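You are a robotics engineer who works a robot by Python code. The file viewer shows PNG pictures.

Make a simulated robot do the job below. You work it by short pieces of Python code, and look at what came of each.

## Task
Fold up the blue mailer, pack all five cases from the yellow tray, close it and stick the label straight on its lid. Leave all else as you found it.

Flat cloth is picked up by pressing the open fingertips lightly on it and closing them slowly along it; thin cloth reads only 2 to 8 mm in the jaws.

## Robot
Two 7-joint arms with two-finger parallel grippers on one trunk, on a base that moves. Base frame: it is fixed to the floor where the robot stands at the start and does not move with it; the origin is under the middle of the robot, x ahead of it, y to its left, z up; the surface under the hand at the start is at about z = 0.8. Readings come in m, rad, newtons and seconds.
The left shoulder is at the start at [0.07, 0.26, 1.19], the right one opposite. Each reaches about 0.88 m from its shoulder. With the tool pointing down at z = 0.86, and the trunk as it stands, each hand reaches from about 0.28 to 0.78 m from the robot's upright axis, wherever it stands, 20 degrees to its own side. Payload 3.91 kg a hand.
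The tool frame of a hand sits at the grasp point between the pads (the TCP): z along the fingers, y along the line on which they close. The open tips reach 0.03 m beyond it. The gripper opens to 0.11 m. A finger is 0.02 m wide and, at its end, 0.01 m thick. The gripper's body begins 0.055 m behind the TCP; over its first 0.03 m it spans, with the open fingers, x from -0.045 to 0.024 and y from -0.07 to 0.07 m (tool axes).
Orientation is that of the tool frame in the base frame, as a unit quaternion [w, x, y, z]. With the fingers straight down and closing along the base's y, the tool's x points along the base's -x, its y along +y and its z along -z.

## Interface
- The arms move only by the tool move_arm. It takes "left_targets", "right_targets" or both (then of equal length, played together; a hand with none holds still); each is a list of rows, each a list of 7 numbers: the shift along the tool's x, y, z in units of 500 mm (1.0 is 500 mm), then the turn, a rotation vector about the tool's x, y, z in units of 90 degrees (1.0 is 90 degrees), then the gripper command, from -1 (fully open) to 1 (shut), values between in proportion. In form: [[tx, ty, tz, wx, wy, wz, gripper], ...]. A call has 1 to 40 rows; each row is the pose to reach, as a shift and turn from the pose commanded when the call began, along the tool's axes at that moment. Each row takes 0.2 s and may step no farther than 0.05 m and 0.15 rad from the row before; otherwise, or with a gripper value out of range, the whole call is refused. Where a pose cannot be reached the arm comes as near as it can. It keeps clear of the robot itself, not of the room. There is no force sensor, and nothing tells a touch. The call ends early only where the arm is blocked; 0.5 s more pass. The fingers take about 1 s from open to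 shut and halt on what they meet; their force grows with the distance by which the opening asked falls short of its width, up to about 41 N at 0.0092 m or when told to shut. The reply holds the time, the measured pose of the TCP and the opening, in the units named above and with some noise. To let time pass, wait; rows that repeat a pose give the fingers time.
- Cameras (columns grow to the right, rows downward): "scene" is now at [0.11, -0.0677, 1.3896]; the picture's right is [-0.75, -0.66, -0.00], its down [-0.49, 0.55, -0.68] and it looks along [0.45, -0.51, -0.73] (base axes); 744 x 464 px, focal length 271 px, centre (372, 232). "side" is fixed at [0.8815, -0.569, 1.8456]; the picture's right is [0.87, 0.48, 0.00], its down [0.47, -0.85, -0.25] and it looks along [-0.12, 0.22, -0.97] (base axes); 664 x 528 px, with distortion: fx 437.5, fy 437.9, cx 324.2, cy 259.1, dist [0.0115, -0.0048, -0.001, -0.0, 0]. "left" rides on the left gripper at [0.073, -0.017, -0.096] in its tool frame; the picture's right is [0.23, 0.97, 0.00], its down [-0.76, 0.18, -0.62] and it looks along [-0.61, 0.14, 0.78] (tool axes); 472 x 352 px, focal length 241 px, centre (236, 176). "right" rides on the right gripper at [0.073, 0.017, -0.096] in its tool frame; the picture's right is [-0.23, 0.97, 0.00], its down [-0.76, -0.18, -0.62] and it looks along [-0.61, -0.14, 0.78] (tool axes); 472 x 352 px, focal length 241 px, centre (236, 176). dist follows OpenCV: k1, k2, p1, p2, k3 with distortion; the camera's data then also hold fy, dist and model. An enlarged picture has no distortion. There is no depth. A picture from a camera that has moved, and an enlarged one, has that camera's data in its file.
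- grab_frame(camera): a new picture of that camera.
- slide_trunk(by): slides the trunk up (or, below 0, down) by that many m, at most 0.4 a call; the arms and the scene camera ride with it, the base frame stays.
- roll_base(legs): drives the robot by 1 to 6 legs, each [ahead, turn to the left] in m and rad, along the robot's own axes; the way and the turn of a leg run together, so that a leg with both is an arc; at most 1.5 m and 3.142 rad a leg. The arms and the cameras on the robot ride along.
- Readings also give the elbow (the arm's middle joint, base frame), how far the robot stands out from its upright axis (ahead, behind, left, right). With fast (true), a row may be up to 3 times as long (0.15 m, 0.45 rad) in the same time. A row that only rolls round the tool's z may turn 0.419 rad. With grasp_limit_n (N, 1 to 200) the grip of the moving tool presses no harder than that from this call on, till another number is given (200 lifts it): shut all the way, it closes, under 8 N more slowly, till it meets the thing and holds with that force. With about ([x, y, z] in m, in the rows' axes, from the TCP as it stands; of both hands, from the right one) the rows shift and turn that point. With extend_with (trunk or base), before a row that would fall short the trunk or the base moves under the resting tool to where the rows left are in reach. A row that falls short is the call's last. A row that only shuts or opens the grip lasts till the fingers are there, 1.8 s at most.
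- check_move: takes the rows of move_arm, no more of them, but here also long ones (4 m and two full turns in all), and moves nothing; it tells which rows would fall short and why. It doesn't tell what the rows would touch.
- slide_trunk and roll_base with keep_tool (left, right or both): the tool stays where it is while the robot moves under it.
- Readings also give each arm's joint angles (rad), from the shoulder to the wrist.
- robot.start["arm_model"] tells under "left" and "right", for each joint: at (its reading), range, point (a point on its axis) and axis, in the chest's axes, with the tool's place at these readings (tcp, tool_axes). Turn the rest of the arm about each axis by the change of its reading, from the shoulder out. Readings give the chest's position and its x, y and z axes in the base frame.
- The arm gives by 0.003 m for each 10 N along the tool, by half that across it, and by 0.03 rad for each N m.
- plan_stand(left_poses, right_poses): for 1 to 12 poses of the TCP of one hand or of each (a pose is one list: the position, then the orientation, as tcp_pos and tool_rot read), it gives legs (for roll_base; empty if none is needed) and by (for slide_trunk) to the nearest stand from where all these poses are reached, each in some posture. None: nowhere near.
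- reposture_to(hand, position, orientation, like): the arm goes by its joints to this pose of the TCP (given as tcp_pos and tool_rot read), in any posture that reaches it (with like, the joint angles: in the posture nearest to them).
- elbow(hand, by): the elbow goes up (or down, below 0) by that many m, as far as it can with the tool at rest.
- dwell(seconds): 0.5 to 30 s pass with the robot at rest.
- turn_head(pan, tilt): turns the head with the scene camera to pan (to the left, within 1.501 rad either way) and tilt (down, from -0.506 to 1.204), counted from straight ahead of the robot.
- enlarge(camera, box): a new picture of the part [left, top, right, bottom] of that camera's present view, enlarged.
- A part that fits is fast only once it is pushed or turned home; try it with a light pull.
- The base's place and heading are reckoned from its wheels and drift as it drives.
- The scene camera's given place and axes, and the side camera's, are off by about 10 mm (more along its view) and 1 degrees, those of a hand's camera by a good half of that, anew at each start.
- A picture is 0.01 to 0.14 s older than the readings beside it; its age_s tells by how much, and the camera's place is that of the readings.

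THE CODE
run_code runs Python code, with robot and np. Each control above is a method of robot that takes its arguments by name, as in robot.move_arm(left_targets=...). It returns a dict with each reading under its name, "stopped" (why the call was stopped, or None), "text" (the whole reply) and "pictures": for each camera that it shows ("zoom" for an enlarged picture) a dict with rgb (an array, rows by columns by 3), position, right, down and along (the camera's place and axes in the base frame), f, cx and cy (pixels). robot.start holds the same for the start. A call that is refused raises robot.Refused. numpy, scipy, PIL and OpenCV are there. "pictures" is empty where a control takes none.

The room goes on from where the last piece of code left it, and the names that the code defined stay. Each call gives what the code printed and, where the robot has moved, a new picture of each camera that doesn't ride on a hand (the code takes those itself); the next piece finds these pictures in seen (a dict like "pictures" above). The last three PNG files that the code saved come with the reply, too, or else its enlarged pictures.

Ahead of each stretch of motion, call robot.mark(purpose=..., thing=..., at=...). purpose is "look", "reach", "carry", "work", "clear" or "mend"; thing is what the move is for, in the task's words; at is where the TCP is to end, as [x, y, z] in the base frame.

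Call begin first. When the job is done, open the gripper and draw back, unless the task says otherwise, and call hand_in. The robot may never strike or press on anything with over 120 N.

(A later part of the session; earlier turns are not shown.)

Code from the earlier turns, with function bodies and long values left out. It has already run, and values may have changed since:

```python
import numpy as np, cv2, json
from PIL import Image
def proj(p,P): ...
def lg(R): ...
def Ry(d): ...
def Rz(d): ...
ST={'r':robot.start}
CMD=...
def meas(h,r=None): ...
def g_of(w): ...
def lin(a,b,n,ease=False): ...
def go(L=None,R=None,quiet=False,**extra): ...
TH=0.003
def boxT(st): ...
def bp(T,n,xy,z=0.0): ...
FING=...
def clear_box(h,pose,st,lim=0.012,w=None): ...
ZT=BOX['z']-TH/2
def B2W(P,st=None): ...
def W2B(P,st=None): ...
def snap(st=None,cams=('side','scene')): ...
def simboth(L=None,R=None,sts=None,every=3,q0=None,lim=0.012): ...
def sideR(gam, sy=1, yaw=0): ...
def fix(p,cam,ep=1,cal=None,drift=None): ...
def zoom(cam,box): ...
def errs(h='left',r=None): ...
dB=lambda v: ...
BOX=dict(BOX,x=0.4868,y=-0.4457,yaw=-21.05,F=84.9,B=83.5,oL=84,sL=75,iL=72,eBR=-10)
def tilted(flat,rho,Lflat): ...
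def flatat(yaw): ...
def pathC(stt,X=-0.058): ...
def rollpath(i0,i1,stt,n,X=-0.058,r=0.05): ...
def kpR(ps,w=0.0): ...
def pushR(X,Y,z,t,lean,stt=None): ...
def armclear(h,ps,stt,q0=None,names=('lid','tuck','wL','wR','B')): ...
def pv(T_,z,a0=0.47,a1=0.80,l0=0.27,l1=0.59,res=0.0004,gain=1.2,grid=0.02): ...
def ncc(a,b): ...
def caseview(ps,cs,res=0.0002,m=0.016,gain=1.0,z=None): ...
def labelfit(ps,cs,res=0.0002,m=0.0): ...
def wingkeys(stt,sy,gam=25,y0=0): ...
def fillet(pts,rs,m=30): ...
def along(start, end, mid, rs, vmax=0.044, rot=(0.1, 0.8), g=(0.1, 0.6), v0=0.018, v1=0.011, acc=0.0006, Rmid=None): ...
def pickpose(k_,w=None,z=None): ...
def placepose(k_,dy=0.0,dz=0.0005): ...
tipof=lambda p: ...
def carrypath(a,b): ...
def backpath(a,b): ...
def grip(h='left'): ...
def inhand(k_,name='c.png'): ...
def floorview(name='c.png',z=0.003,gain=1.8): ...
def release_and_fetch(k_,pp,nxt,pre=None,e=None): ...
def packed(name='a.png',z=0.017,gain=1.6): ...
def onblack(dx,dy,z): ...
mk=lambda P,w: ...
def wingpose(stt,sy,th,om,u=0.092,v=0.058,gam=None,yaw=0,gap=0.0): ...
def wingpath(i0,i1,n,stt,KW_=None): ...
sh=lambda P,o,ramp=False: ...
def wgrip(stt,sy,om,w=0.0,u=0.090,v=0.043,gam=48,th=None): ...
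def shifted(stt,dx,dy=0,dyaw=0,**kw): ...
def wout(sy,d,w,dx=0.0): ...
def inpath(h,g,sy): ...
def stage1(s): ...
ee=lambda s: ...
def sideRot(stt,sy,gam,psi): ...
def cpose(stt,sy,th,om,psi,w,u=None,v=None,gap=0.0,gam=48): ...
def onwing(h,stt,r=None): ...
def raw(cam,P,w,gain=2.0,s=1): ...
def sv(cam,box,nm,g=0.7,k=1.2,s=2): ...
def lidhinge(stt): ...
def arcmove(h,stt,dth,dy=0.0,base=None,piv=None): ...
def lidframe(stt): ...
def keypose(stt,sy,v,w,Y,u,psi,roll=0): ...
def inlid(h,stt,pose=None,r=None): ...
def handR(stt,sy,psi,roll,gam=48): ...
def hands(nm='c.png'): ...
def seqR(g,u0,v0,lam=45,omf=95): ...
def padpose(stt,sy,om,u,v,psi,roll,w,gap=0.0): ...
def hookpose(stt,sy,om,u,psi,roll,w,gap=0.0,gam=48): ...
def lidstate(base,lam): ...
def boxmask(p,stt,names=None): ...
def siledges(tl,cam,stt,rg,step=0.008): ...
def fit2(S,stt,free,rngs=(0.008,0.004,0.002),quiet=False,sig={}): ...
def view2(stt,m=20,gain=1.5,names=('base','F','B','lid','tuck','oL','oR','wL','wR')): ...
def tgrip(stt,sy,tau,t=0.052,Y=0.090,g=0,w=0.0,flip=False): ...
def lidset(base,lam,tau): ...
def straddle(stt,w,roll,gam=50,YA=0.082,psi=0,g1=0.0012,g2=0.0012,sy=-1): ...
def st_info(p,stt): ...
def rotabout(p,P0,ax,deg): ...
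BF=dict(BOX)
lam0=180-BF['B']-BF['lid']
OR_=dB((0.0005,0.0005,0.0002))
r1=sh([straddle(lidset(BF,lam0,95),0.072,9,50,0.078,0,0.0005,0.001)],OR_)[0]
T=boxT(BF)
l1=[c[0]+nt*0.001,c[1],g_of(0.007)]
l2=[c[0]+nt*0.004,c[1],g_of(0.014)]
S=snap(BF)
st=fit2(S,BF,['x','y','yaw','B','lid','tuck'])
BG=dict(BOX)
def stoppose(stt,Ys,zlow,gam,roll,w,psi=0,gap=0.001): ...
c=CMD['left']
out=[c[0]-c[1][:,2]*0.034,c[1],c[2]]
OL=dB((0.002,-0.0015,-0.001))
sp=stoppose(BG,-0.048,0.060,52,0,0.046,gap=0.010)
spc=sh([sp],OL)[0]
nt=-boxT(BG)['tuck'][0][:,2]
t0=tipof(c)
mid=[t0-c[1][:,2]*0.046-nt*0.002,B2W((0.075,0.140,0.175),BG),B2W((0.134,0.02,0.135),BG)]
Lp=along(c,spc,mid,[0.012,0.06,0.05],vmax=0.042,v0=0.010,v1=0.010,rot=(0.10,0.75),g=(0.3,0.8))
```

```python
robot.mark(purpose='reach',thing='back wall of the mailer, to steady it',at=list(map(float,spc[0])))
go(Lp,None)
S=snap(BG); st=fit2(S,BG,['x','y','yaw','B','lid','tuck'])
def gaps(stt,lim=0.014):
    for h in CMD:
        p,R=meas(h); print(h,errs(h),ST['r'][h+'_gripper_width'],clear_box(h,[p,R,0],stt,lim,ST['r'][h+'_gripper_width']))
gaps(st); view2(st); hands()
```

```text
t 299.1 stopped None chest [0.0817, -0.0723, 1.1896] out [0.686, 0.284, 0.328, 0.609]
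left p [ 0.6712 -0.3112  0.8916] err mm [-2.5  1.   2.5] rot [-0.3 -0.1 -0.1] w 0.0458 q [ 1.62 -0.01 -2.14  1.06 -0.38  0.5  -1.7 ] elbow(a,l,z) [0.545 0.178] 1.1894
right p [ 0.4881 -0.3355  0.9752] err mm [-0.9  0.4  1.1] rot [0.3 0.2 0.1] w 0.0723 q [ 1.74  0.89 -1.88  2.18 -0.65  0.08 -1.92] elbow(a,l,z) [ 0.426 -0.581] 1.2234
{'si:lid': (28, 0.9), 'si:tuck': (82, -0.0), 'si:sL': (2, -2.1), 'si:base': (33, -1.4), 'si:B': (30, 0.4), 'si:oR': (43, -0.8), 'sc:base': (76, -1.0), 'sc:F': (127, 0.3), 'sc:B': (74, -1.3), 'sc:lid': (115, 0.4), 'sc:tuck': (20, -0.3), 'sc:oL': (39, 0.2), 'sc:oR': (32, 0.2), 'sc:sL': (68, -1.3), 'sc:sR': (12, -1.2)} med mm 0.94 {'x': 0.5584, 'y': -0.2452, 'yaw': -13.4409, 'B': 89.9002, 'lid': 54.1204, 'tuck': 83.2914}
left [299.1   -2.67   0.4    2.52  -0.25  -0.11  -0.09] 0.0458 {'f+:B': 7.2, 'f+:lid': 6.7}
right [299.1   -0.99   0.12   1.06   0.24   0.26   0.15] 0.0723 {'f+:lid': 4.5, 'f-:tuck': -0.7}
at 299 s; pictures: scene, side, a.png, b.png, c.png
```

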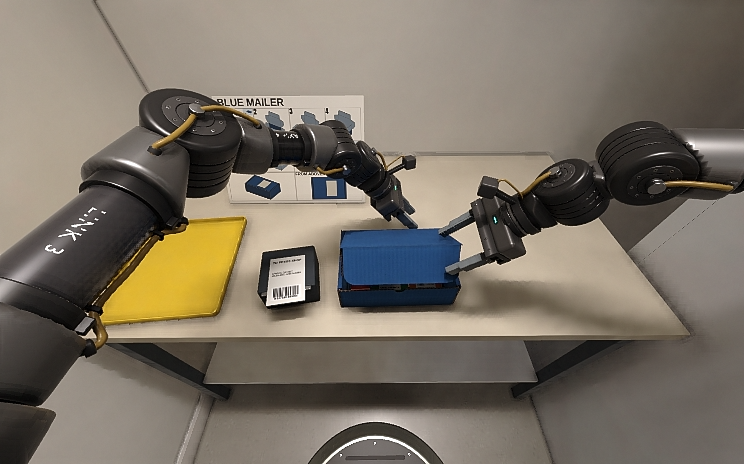

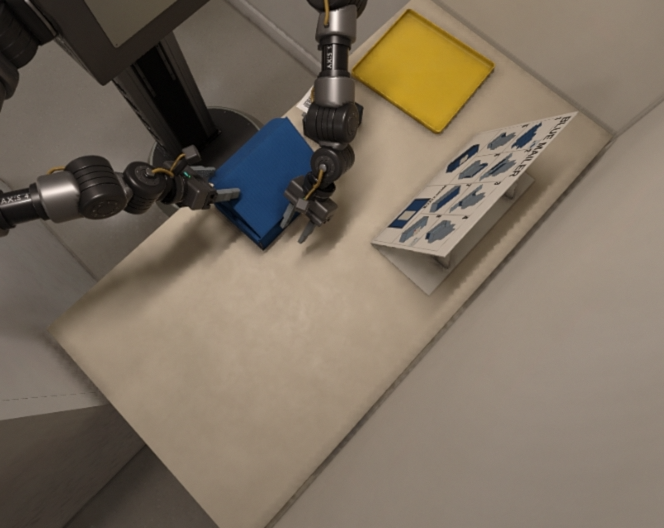

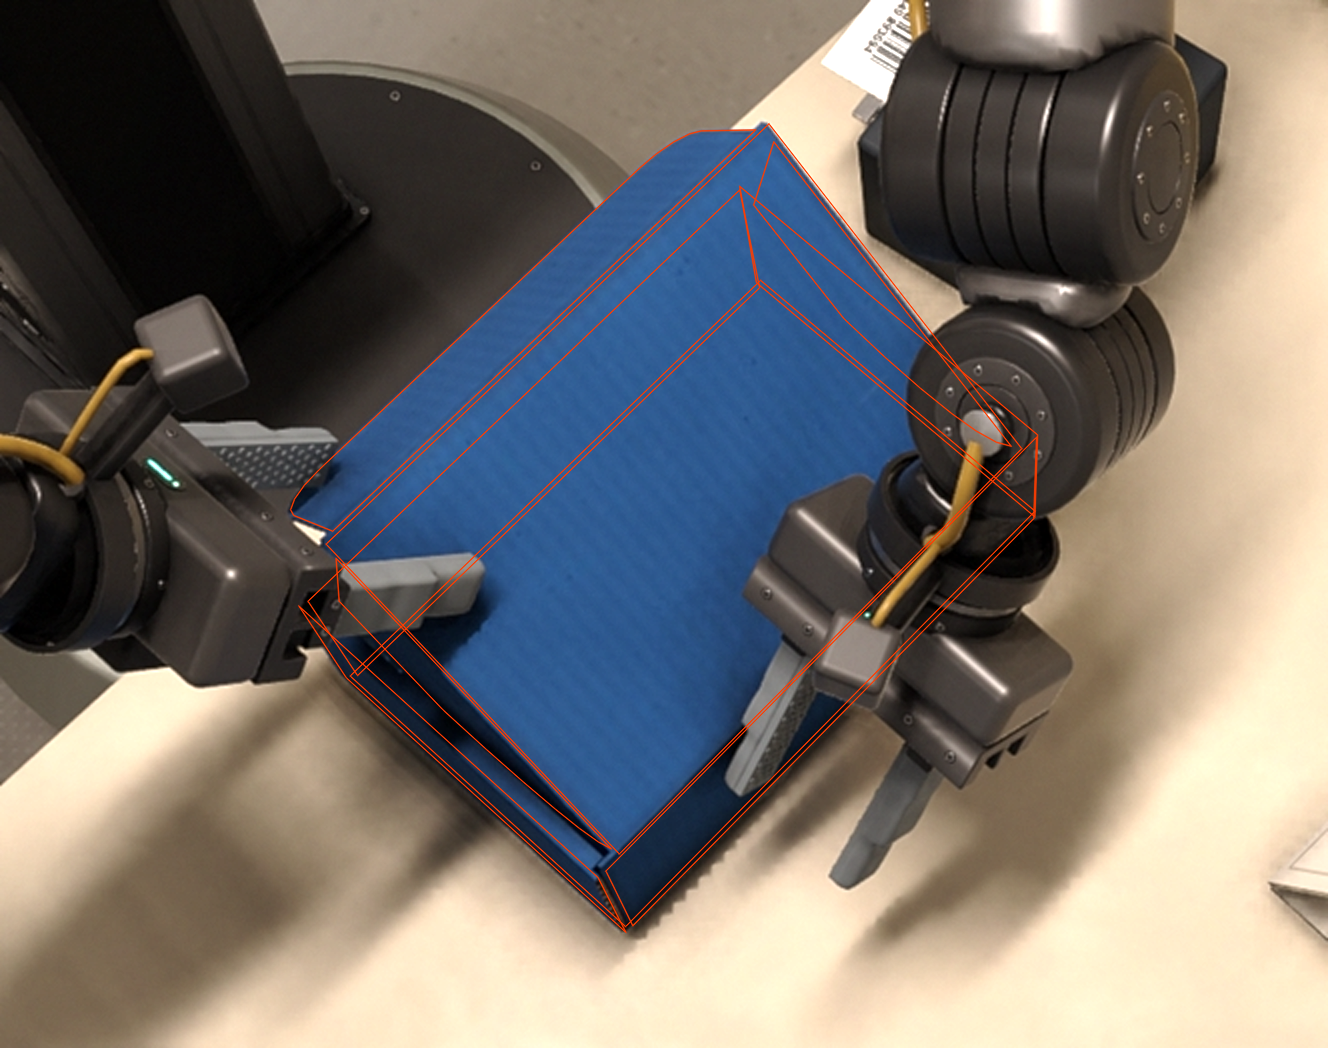

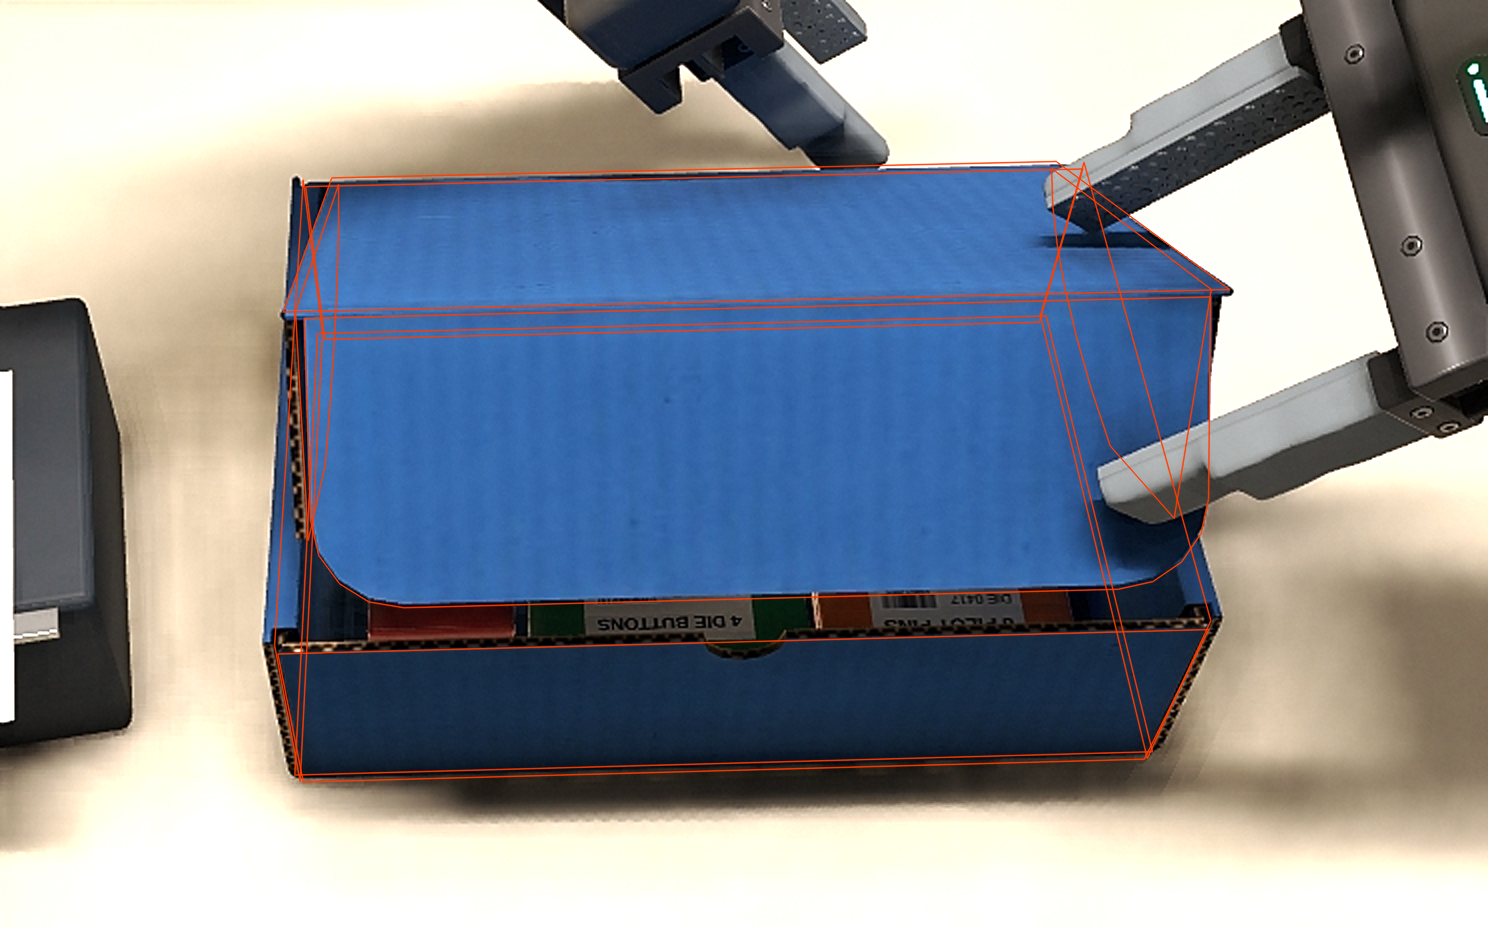

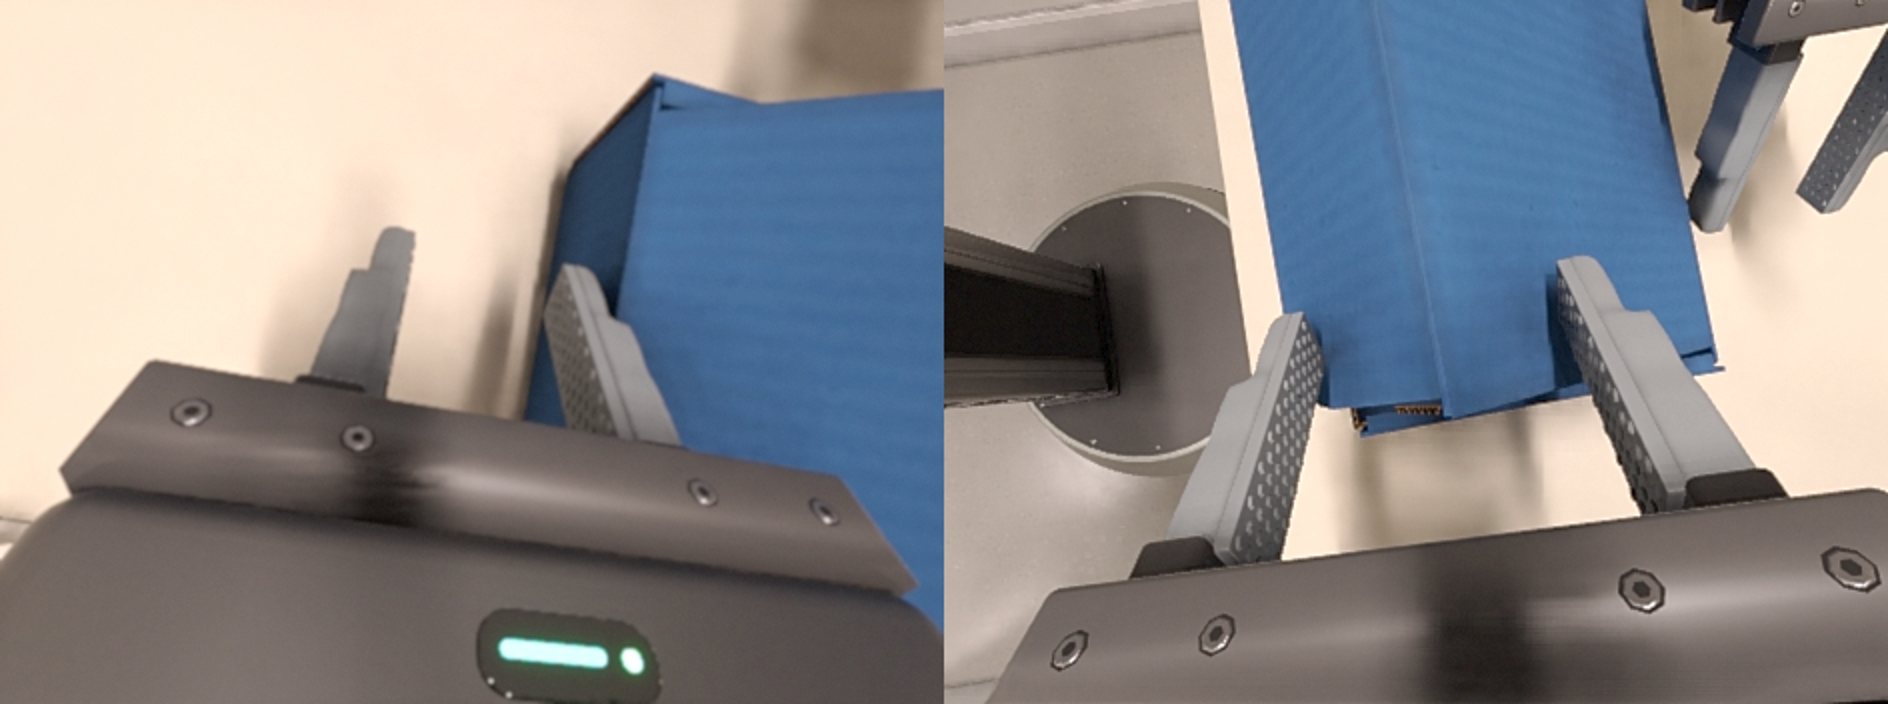

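```python
BOX.update(dict(st,wL=88.5,wR=88.5)); BG=dict(BOX)
OL=dB((0.0025,-0.0005,-0.002)); OR_=dB((0.001,0.0,-0.001))
sp=sh([stoppose(BG,-0.058,0.060,52,0,0.046,gap=0.0)],OL)[0]
KK=[(36,87,0.0724,9,0.078),(36,94,0.0724,10,0.076),(36,101,0.069,12,0.074),(35,107,0.066,13.5,0.072),(33.5,110,0.066,14.5,0.072),(32.5,111,0.066,15,0.072)]
SS=[lidset(BG,l,t) for l,t,w,ro,Y in KK]; RR=[straddle(s,k[2],k[3],50,k[4],0,-0.0003,0.0012) for s,k in zip(SS,KK)]
for p,s in zip(RR,SS): print(st_info(p,s))
c=CMD['right']; LL=lin(CMD['left'],sp,2)
robot.mark(purpose='work',thing='tuck the flap of the mailer lid inside the front wall',at=list(map(float,RR[-1][0])))
go(LL+[sp]*(len(RR)-1),[c]+sh(RR,OR_))
S=snap(SS[-1]); st=fit2(S,SS[-1],['x','y','yaw','B','lid','tuck'])
gaps(st); print('tip',W2B(bp(boxT(st),'tuck',(0.3908,0),-TH/2)[0],st)); view2(st); hands()
```

```text
t 49 Y -93 | s 47 Y -93 | front low z 135 | tuck tip X -94.2 z 117.6
t 49 Y -91 | s 53 Y -91 | front low z 130 | tuck tip X -87.1 z 112.3
t 49 Y -89 | s 54 Y -89 | front low z 127 | tuck tip X -79.4 z 107.9
t 49 Y -87 | s 57 Y -87 | front low z 123 | tuck tip X -72.8 z 102.2
t 49 Y -87 | s 60 Y -87 | front low z 118 | tuck tip X -69.7 z 97.1
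t 49 Y -87 | s 61 Y -87 | front low z 115 | tuck tip X -68.7 z 94.2
t 301.1 stopped None chest [0.08, -0.0726, 1.1881] out [0.679, 0.284, 0.327, 0.608]
left p [ 0.6605 -0.3154  0.8901] err mm [-2.4  3.   2. ] rot [-0.3 -0.1 -0.2] w 0.0454 q [ 1.62 -0.02 -2.14  1.09 -0.38  0.48 -1.69] elbow(a,l,z) [0.547 0.18 ] 1.1893
right p [ 0.4952 -0.3334  0.9547] err mm [-2.9 -0.9  0.9] rot [0.3 0.3 0. ] w 0.0667 q [ 1.7   0.88 -1.91  2.19 -0.58 -0.05 -2.01] elbow(a,l,z) [ 0.43  -0.582] 1.2112
{'si:lid': (88, 0.1), 'si:tuck': (76, 0.0), 'si:sL': (2, -1.8), 'si:base': (36, -1.4), 'si:B': (34, 0.4), 'si:oR': (41, -1.1), 'si:oL': (2, 0.4), 'sc:F': (122, 0.1), 'sc:lid': (28, 0.0), 'sc:tuck': (4, -0.7), 'sc:oL': (37, 0.3), 'sc:oR': (29, -0.1), 'sc:sL': (76, -0.9), 'sc:sR': (12, -1.4), 'sc:base': (64, -1.0)} med mm 0.83 {'x': 0.5585, 'y': -0.2449, 'yaw': -13.4318, 'B': 91.9594, 'lid': 54.9032, 'tuck': 179.43}
left [301.1   -3.     2.34   2.02  -0.29  -0.17  -0.17] 0.0454 {'f+:B': 2.0, 'f+:lid': 1.7}
right [301.1   -2.59  -1.5    0.88   0.22   0.33   0.01] 0.0667 {'f+:lid': 0.7, 'f+:tuck': 1.4}
tip [ 0.0051 -0.      0.125 ]
at 301 s; pictures: scene, side, a.png, b.png, c.png
```

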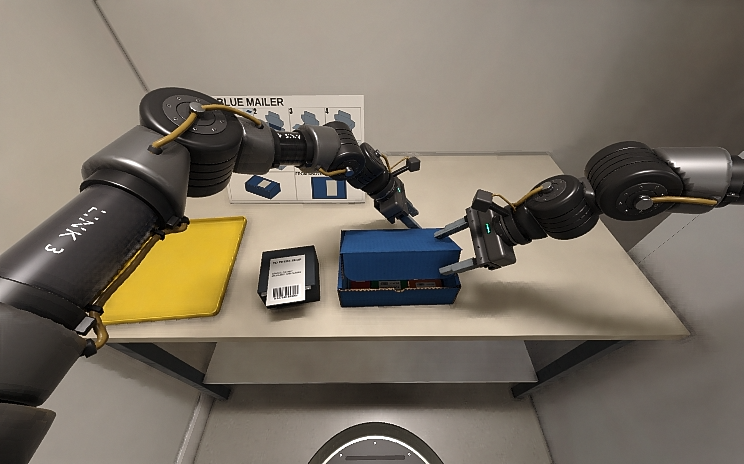

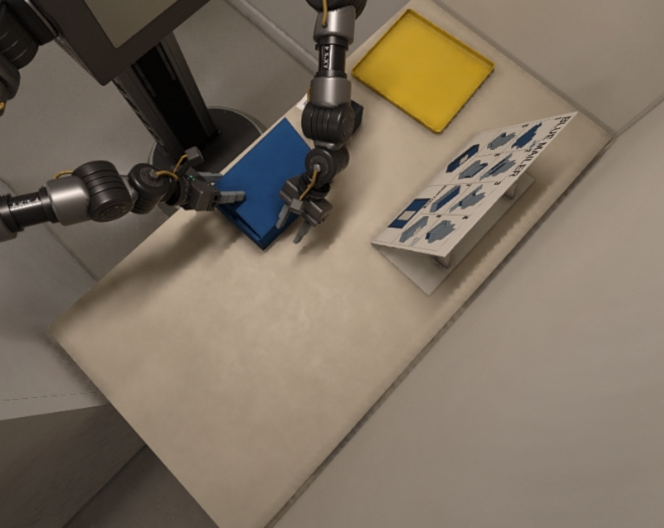

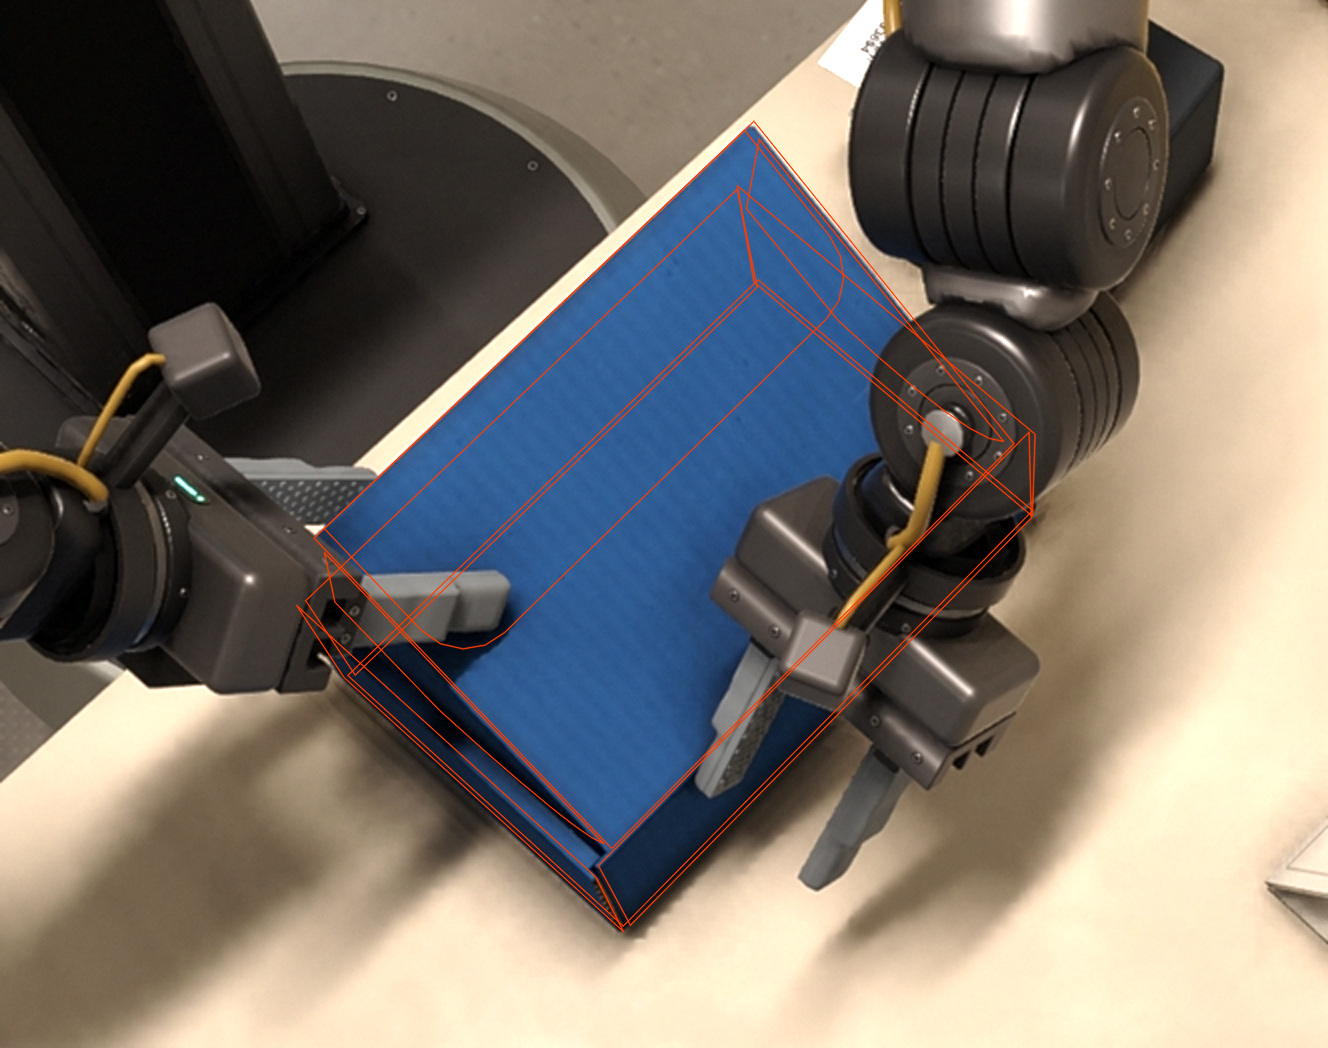

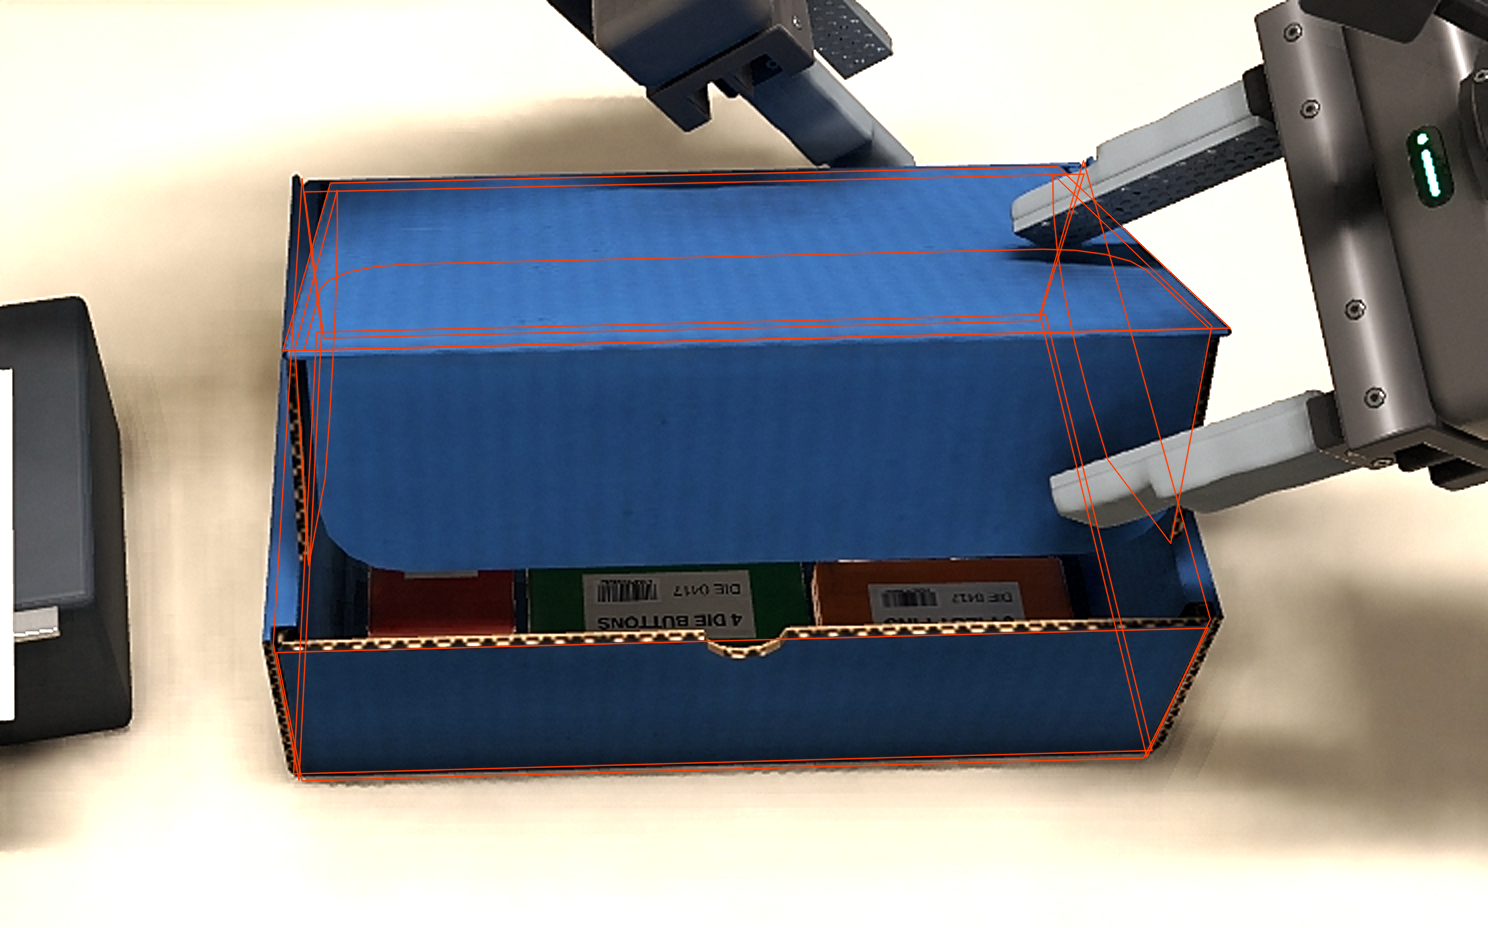

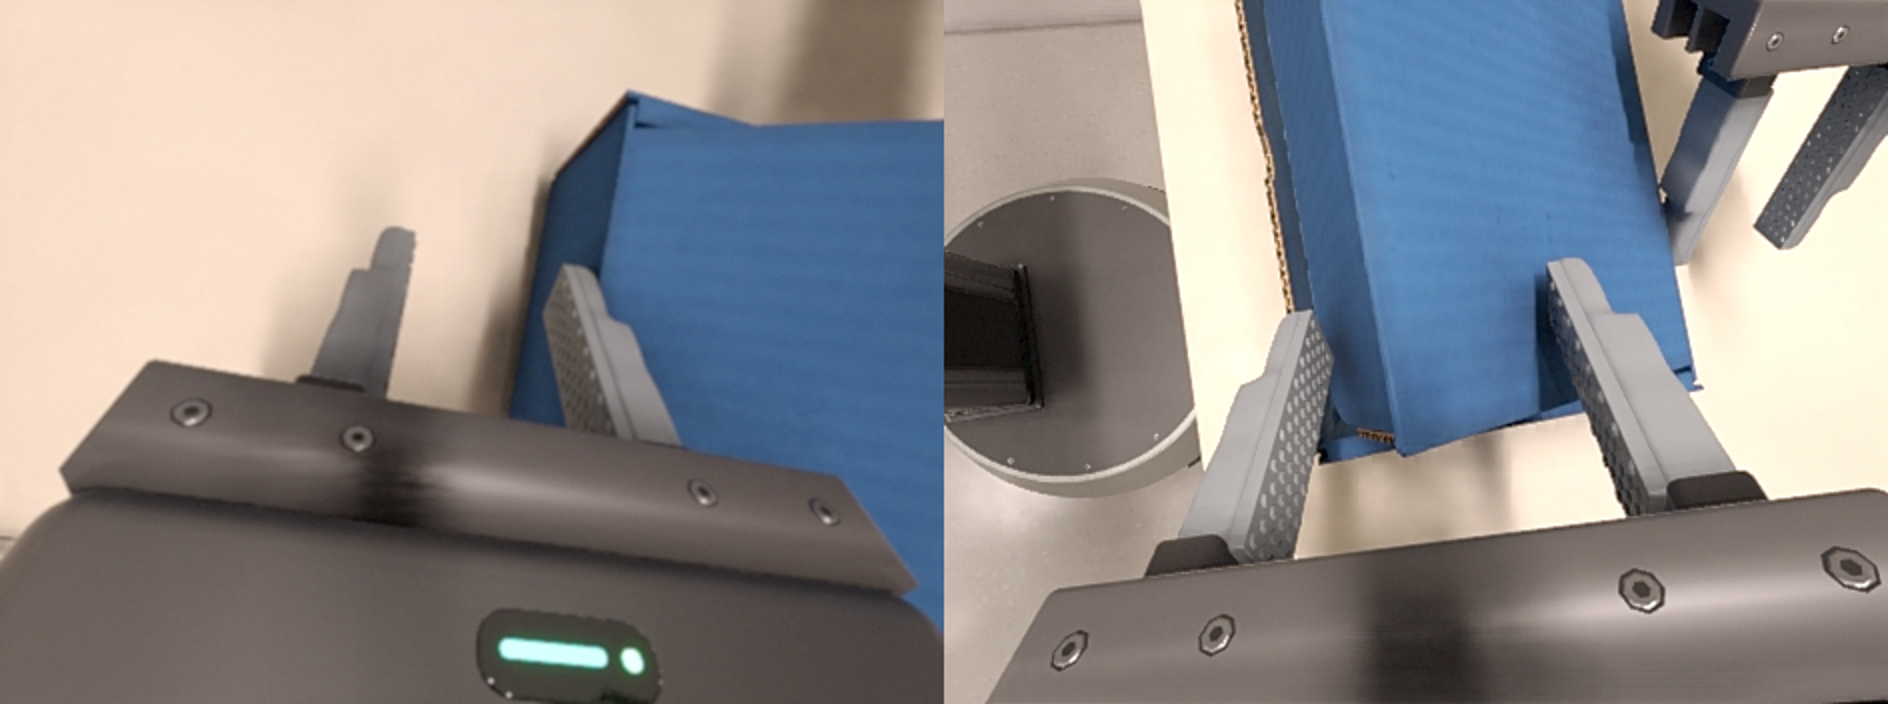

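```python
st=fit2(S,SS[-1],['x','y','yaw','B','lid'],sig={'B':0.7})
segs=[('tuck',np.array([0.3908,-0.03]),np.array([0.3908,0.085]))]
z=zoom('scene',[330,250,470,315]); q=fix(z,'scene'); im=np.clip(cv2.resize(z['rgb'],None,fx=2,fy=2,interpolation=cv2.INTER_CUBIC)*1.8,0,255).astype(np.uint8)
for tau,col in((104,(255,0,0)),(108,(255,255,0)),(112,(0,255,0))):
    T=boxT(dict(st,tuck=tau)); uv=(proj(q,bp(T,'tuck',np.array([[0.3908,0.085],[0.3908,0.05]]),-TH/2))+0.5)*2-0.5
    cv2.line(im,tuple(np.round(uv[0]).astype(int)),tuple(np.round(uv[1]).astype(int)),col,1); print(tau,W2B(bp(T,'tuck',(0.3908,0),-TH/2)[0],st).round(4))
for Fv,col in((88,(255,0,0)),(90,(255,255,0)),(92,(0,255,0))):
    T=boxT(dict(st,F=Fv)); uv=(proj(q,bp(T,'F',np.array([[-0.159,0.085],[-0.159,0.05]]),-TH/2))+0.5)*2-0.5
    cv2.line(im,tuple(np.round(uv[0]).astype(int)),tuple(np.round(uv[1]).astype(int)),col,1)
Image.fromarray(im).save('a.png'); gaps(dict(st,tuck=109))
```

```text
{'si:lid': (94, 0.3), 'si:tuck': (73, -1.1), 'si:sL': (2, -1.8), 'si:base': (36, -1.4), 'si:B': (34, 0.5), 'si:oR': (41, -1.1), 'si:oL': (2, 0.3), 'sc:F': (122, 0.1), 'sc:lid': (112, -0.9), 'sc:tuck': (16, -0.0), 'sc:oL': (35, 0.3), 'sc:oR': (29, -0.1), 'sc:sL': (76, -1.0), 'sc:sR': (12, -1.4), 'sc:base': (64, -1.0)} med mm 0.95 {'x': 0.5585, 'y': -0.2449, 'yaw': -13.3789, 'B': 92.0294, 'lid': 54.9474}
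104 [-0.08   0.     0.098]
108 [-0.0752  0.      0.0965]
112 [-0.0703 -0.      0.0952]
left [301.1   -3.     2.34   2.02  -0.29  -0.17  -0.17] 0.0454 {'f+:B': 2.0, 'f+:lid': 1.7}
right [301.1   -2.59  -1.5    0.88   0.22   0.33   0.01] 0.0667 {'f+:lid': 1.0, 'f-:tuck': -1.3}
at 301 s; pictures: a.png
```

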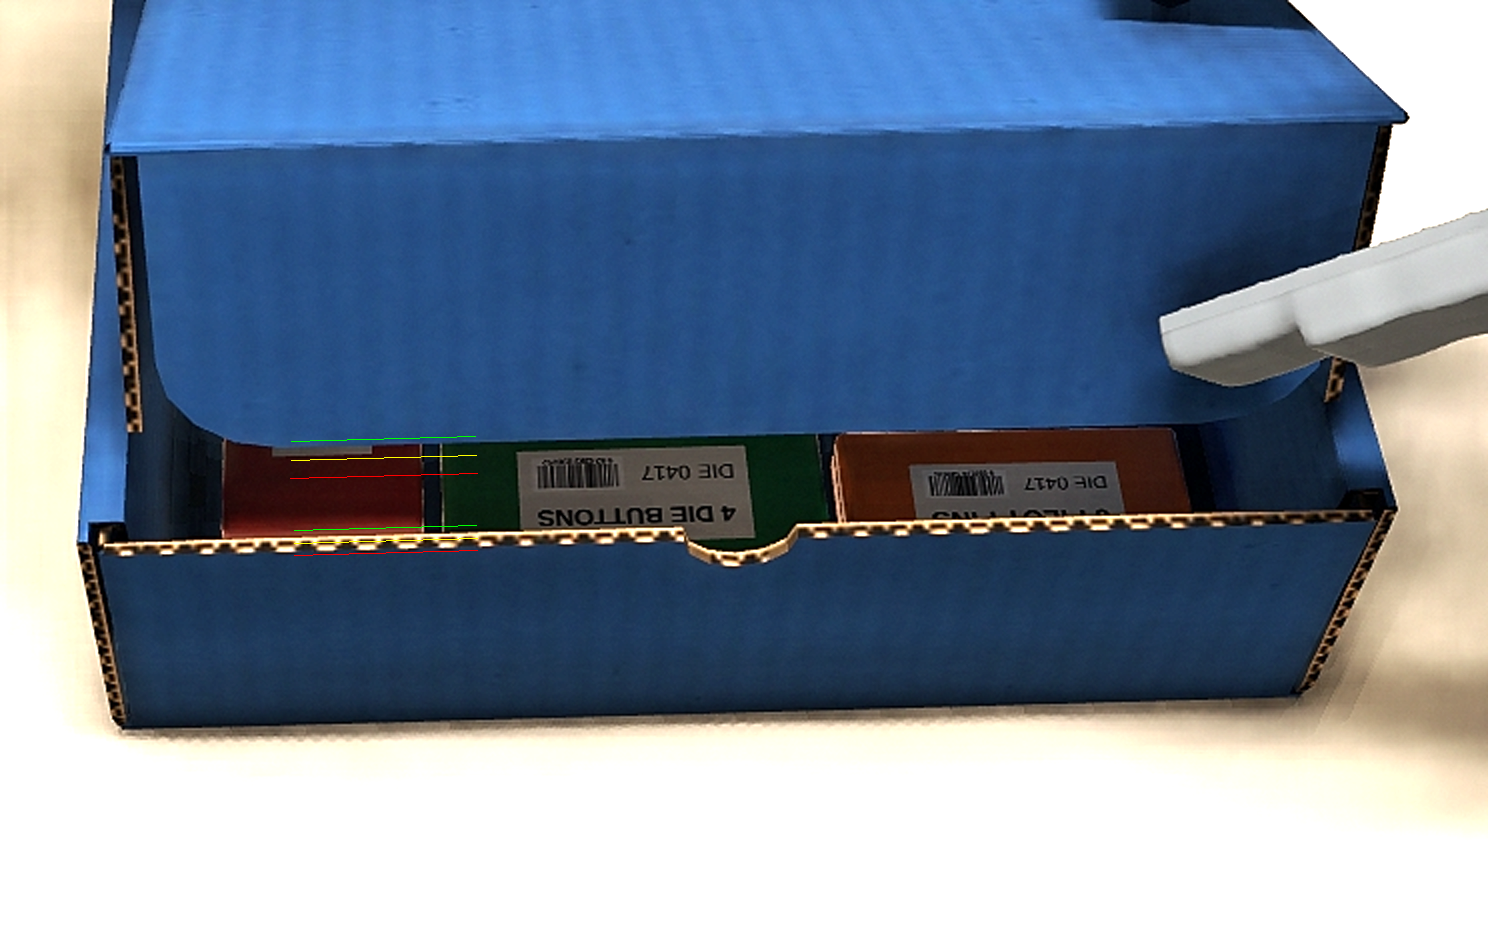

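```python
KK=[(30.5,111,0.066,15.3),(27,109.5,0.066,16),(23.5,107,0.066,16),(20.5,104.5,0.066,16),(19,103,0.066,16)]
SS=[lidset(BG,l,t) for l,t,w,ro in KK]; RR=[straddle(s,k[2],k[3],50,0.072,0,-0.0003,0.0012) for s,k in zip(SS,KK)]
for p,s in zip(RR,SS): print(st_info(p,s))
robot.mark(purpose='work',thing='tuck the flap of the mailer lid inside the front wall',at=list(map(float,RR[-1][0])))
go(None,sh(RR,OR_))
s0=dict(SS[-1],B=91.5,lid=SS[-1]['lid']-1.6,F=88.3)
S=snap(s0); st=fit2(S,s0,['x','y','yaw','B','lid','F'])
gaps(st); view2(st); hands()
```

```text
t 47 Y -87 | s 62 Y -87 | front low z 111 | tuck tip X -69.2 z 88.9
t 44 Y -87 | s 62 Y -87 | front low z 105 | tuck tip X -71.3 z 80.0
t 41 Y -87 | s 62 Y -87 | front low z 100 | tuck tip X -74.2 z 71.0
t 37 Y -87 | s 61 Y -87 | front low z 95 | tuck tip X -76.7 z 63.2
t 36 Y -87 | s 61 Y -87 | front low z 93 | tuck tip X -78.1 z 59.2
t 302.4 stopped None chest [0.0802, -0.0725, 1.1881] out [0.679, 0.284, 0.327, 0.612]
left p [ 0.6603 -0.3156  0.8899] err mm [-2.6  2.8  1.8] rot [-0.3 -0.1 -0.2] w 0.0454 q [ 1.62 -0.02 -2.13  1.09 -0.38  0.47 -1.69] elbow(a,l,z) [0.543 0.179] 1.1896
right p [ 0.4878 -0.3307  0.9342] err mm [ 0.4 -0.7  1.6] rot [ 0.2 -0.5  0.1] w 0.0675 q [ 1.64  0.9  -1.92  2.22 -0.55 -0.13 -2.08] elbow(a,l,z) [ 0.428 -0.586] 1.1956
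{'si:lid': (94, 0.3), 'si:tuck': (72, -1.3), 'si:oL': (8, -1.6), 'si:oR': (44, -1.0), 'si:sL': (11, 0.3), 'si:base': (36, -1.4), 'si:B': (34, 0.5), 'sc:F': (125, 0.3), 'sc:lid': (88, -0.7), 'sc:tuck': (8, 0.2), 'sc:oL': (32, 0.3), 'sc:oR': (32, -0.1), 'sc:sL': (76, -1.1), 'sc:sR': (14, -1.4), 'sc:base': (64, -1.1), 'sc:B': (1, -1.9)} med mm 0.94 {'x': 0.5585, 'y': -0.2451, 'yaw': -13.4627, 'B': 91.7911, 'lid': 66.3332, 'F': 88.2269}
left [302.4   -3.14   2.1    1.82  -0.29  -0.17  -0.17] 0.0454 {'f+:B': 1.7, 'f+:lid': 1.8}
right [302.4    0.54  -0.59   1.62   0.32  -0.43   0.06] 0.0675 {'f+:lid': -0.7, 'f-:tuck': -1.3}
at 302 s; pictures: scene, side, a.png, b.png, c.png
```

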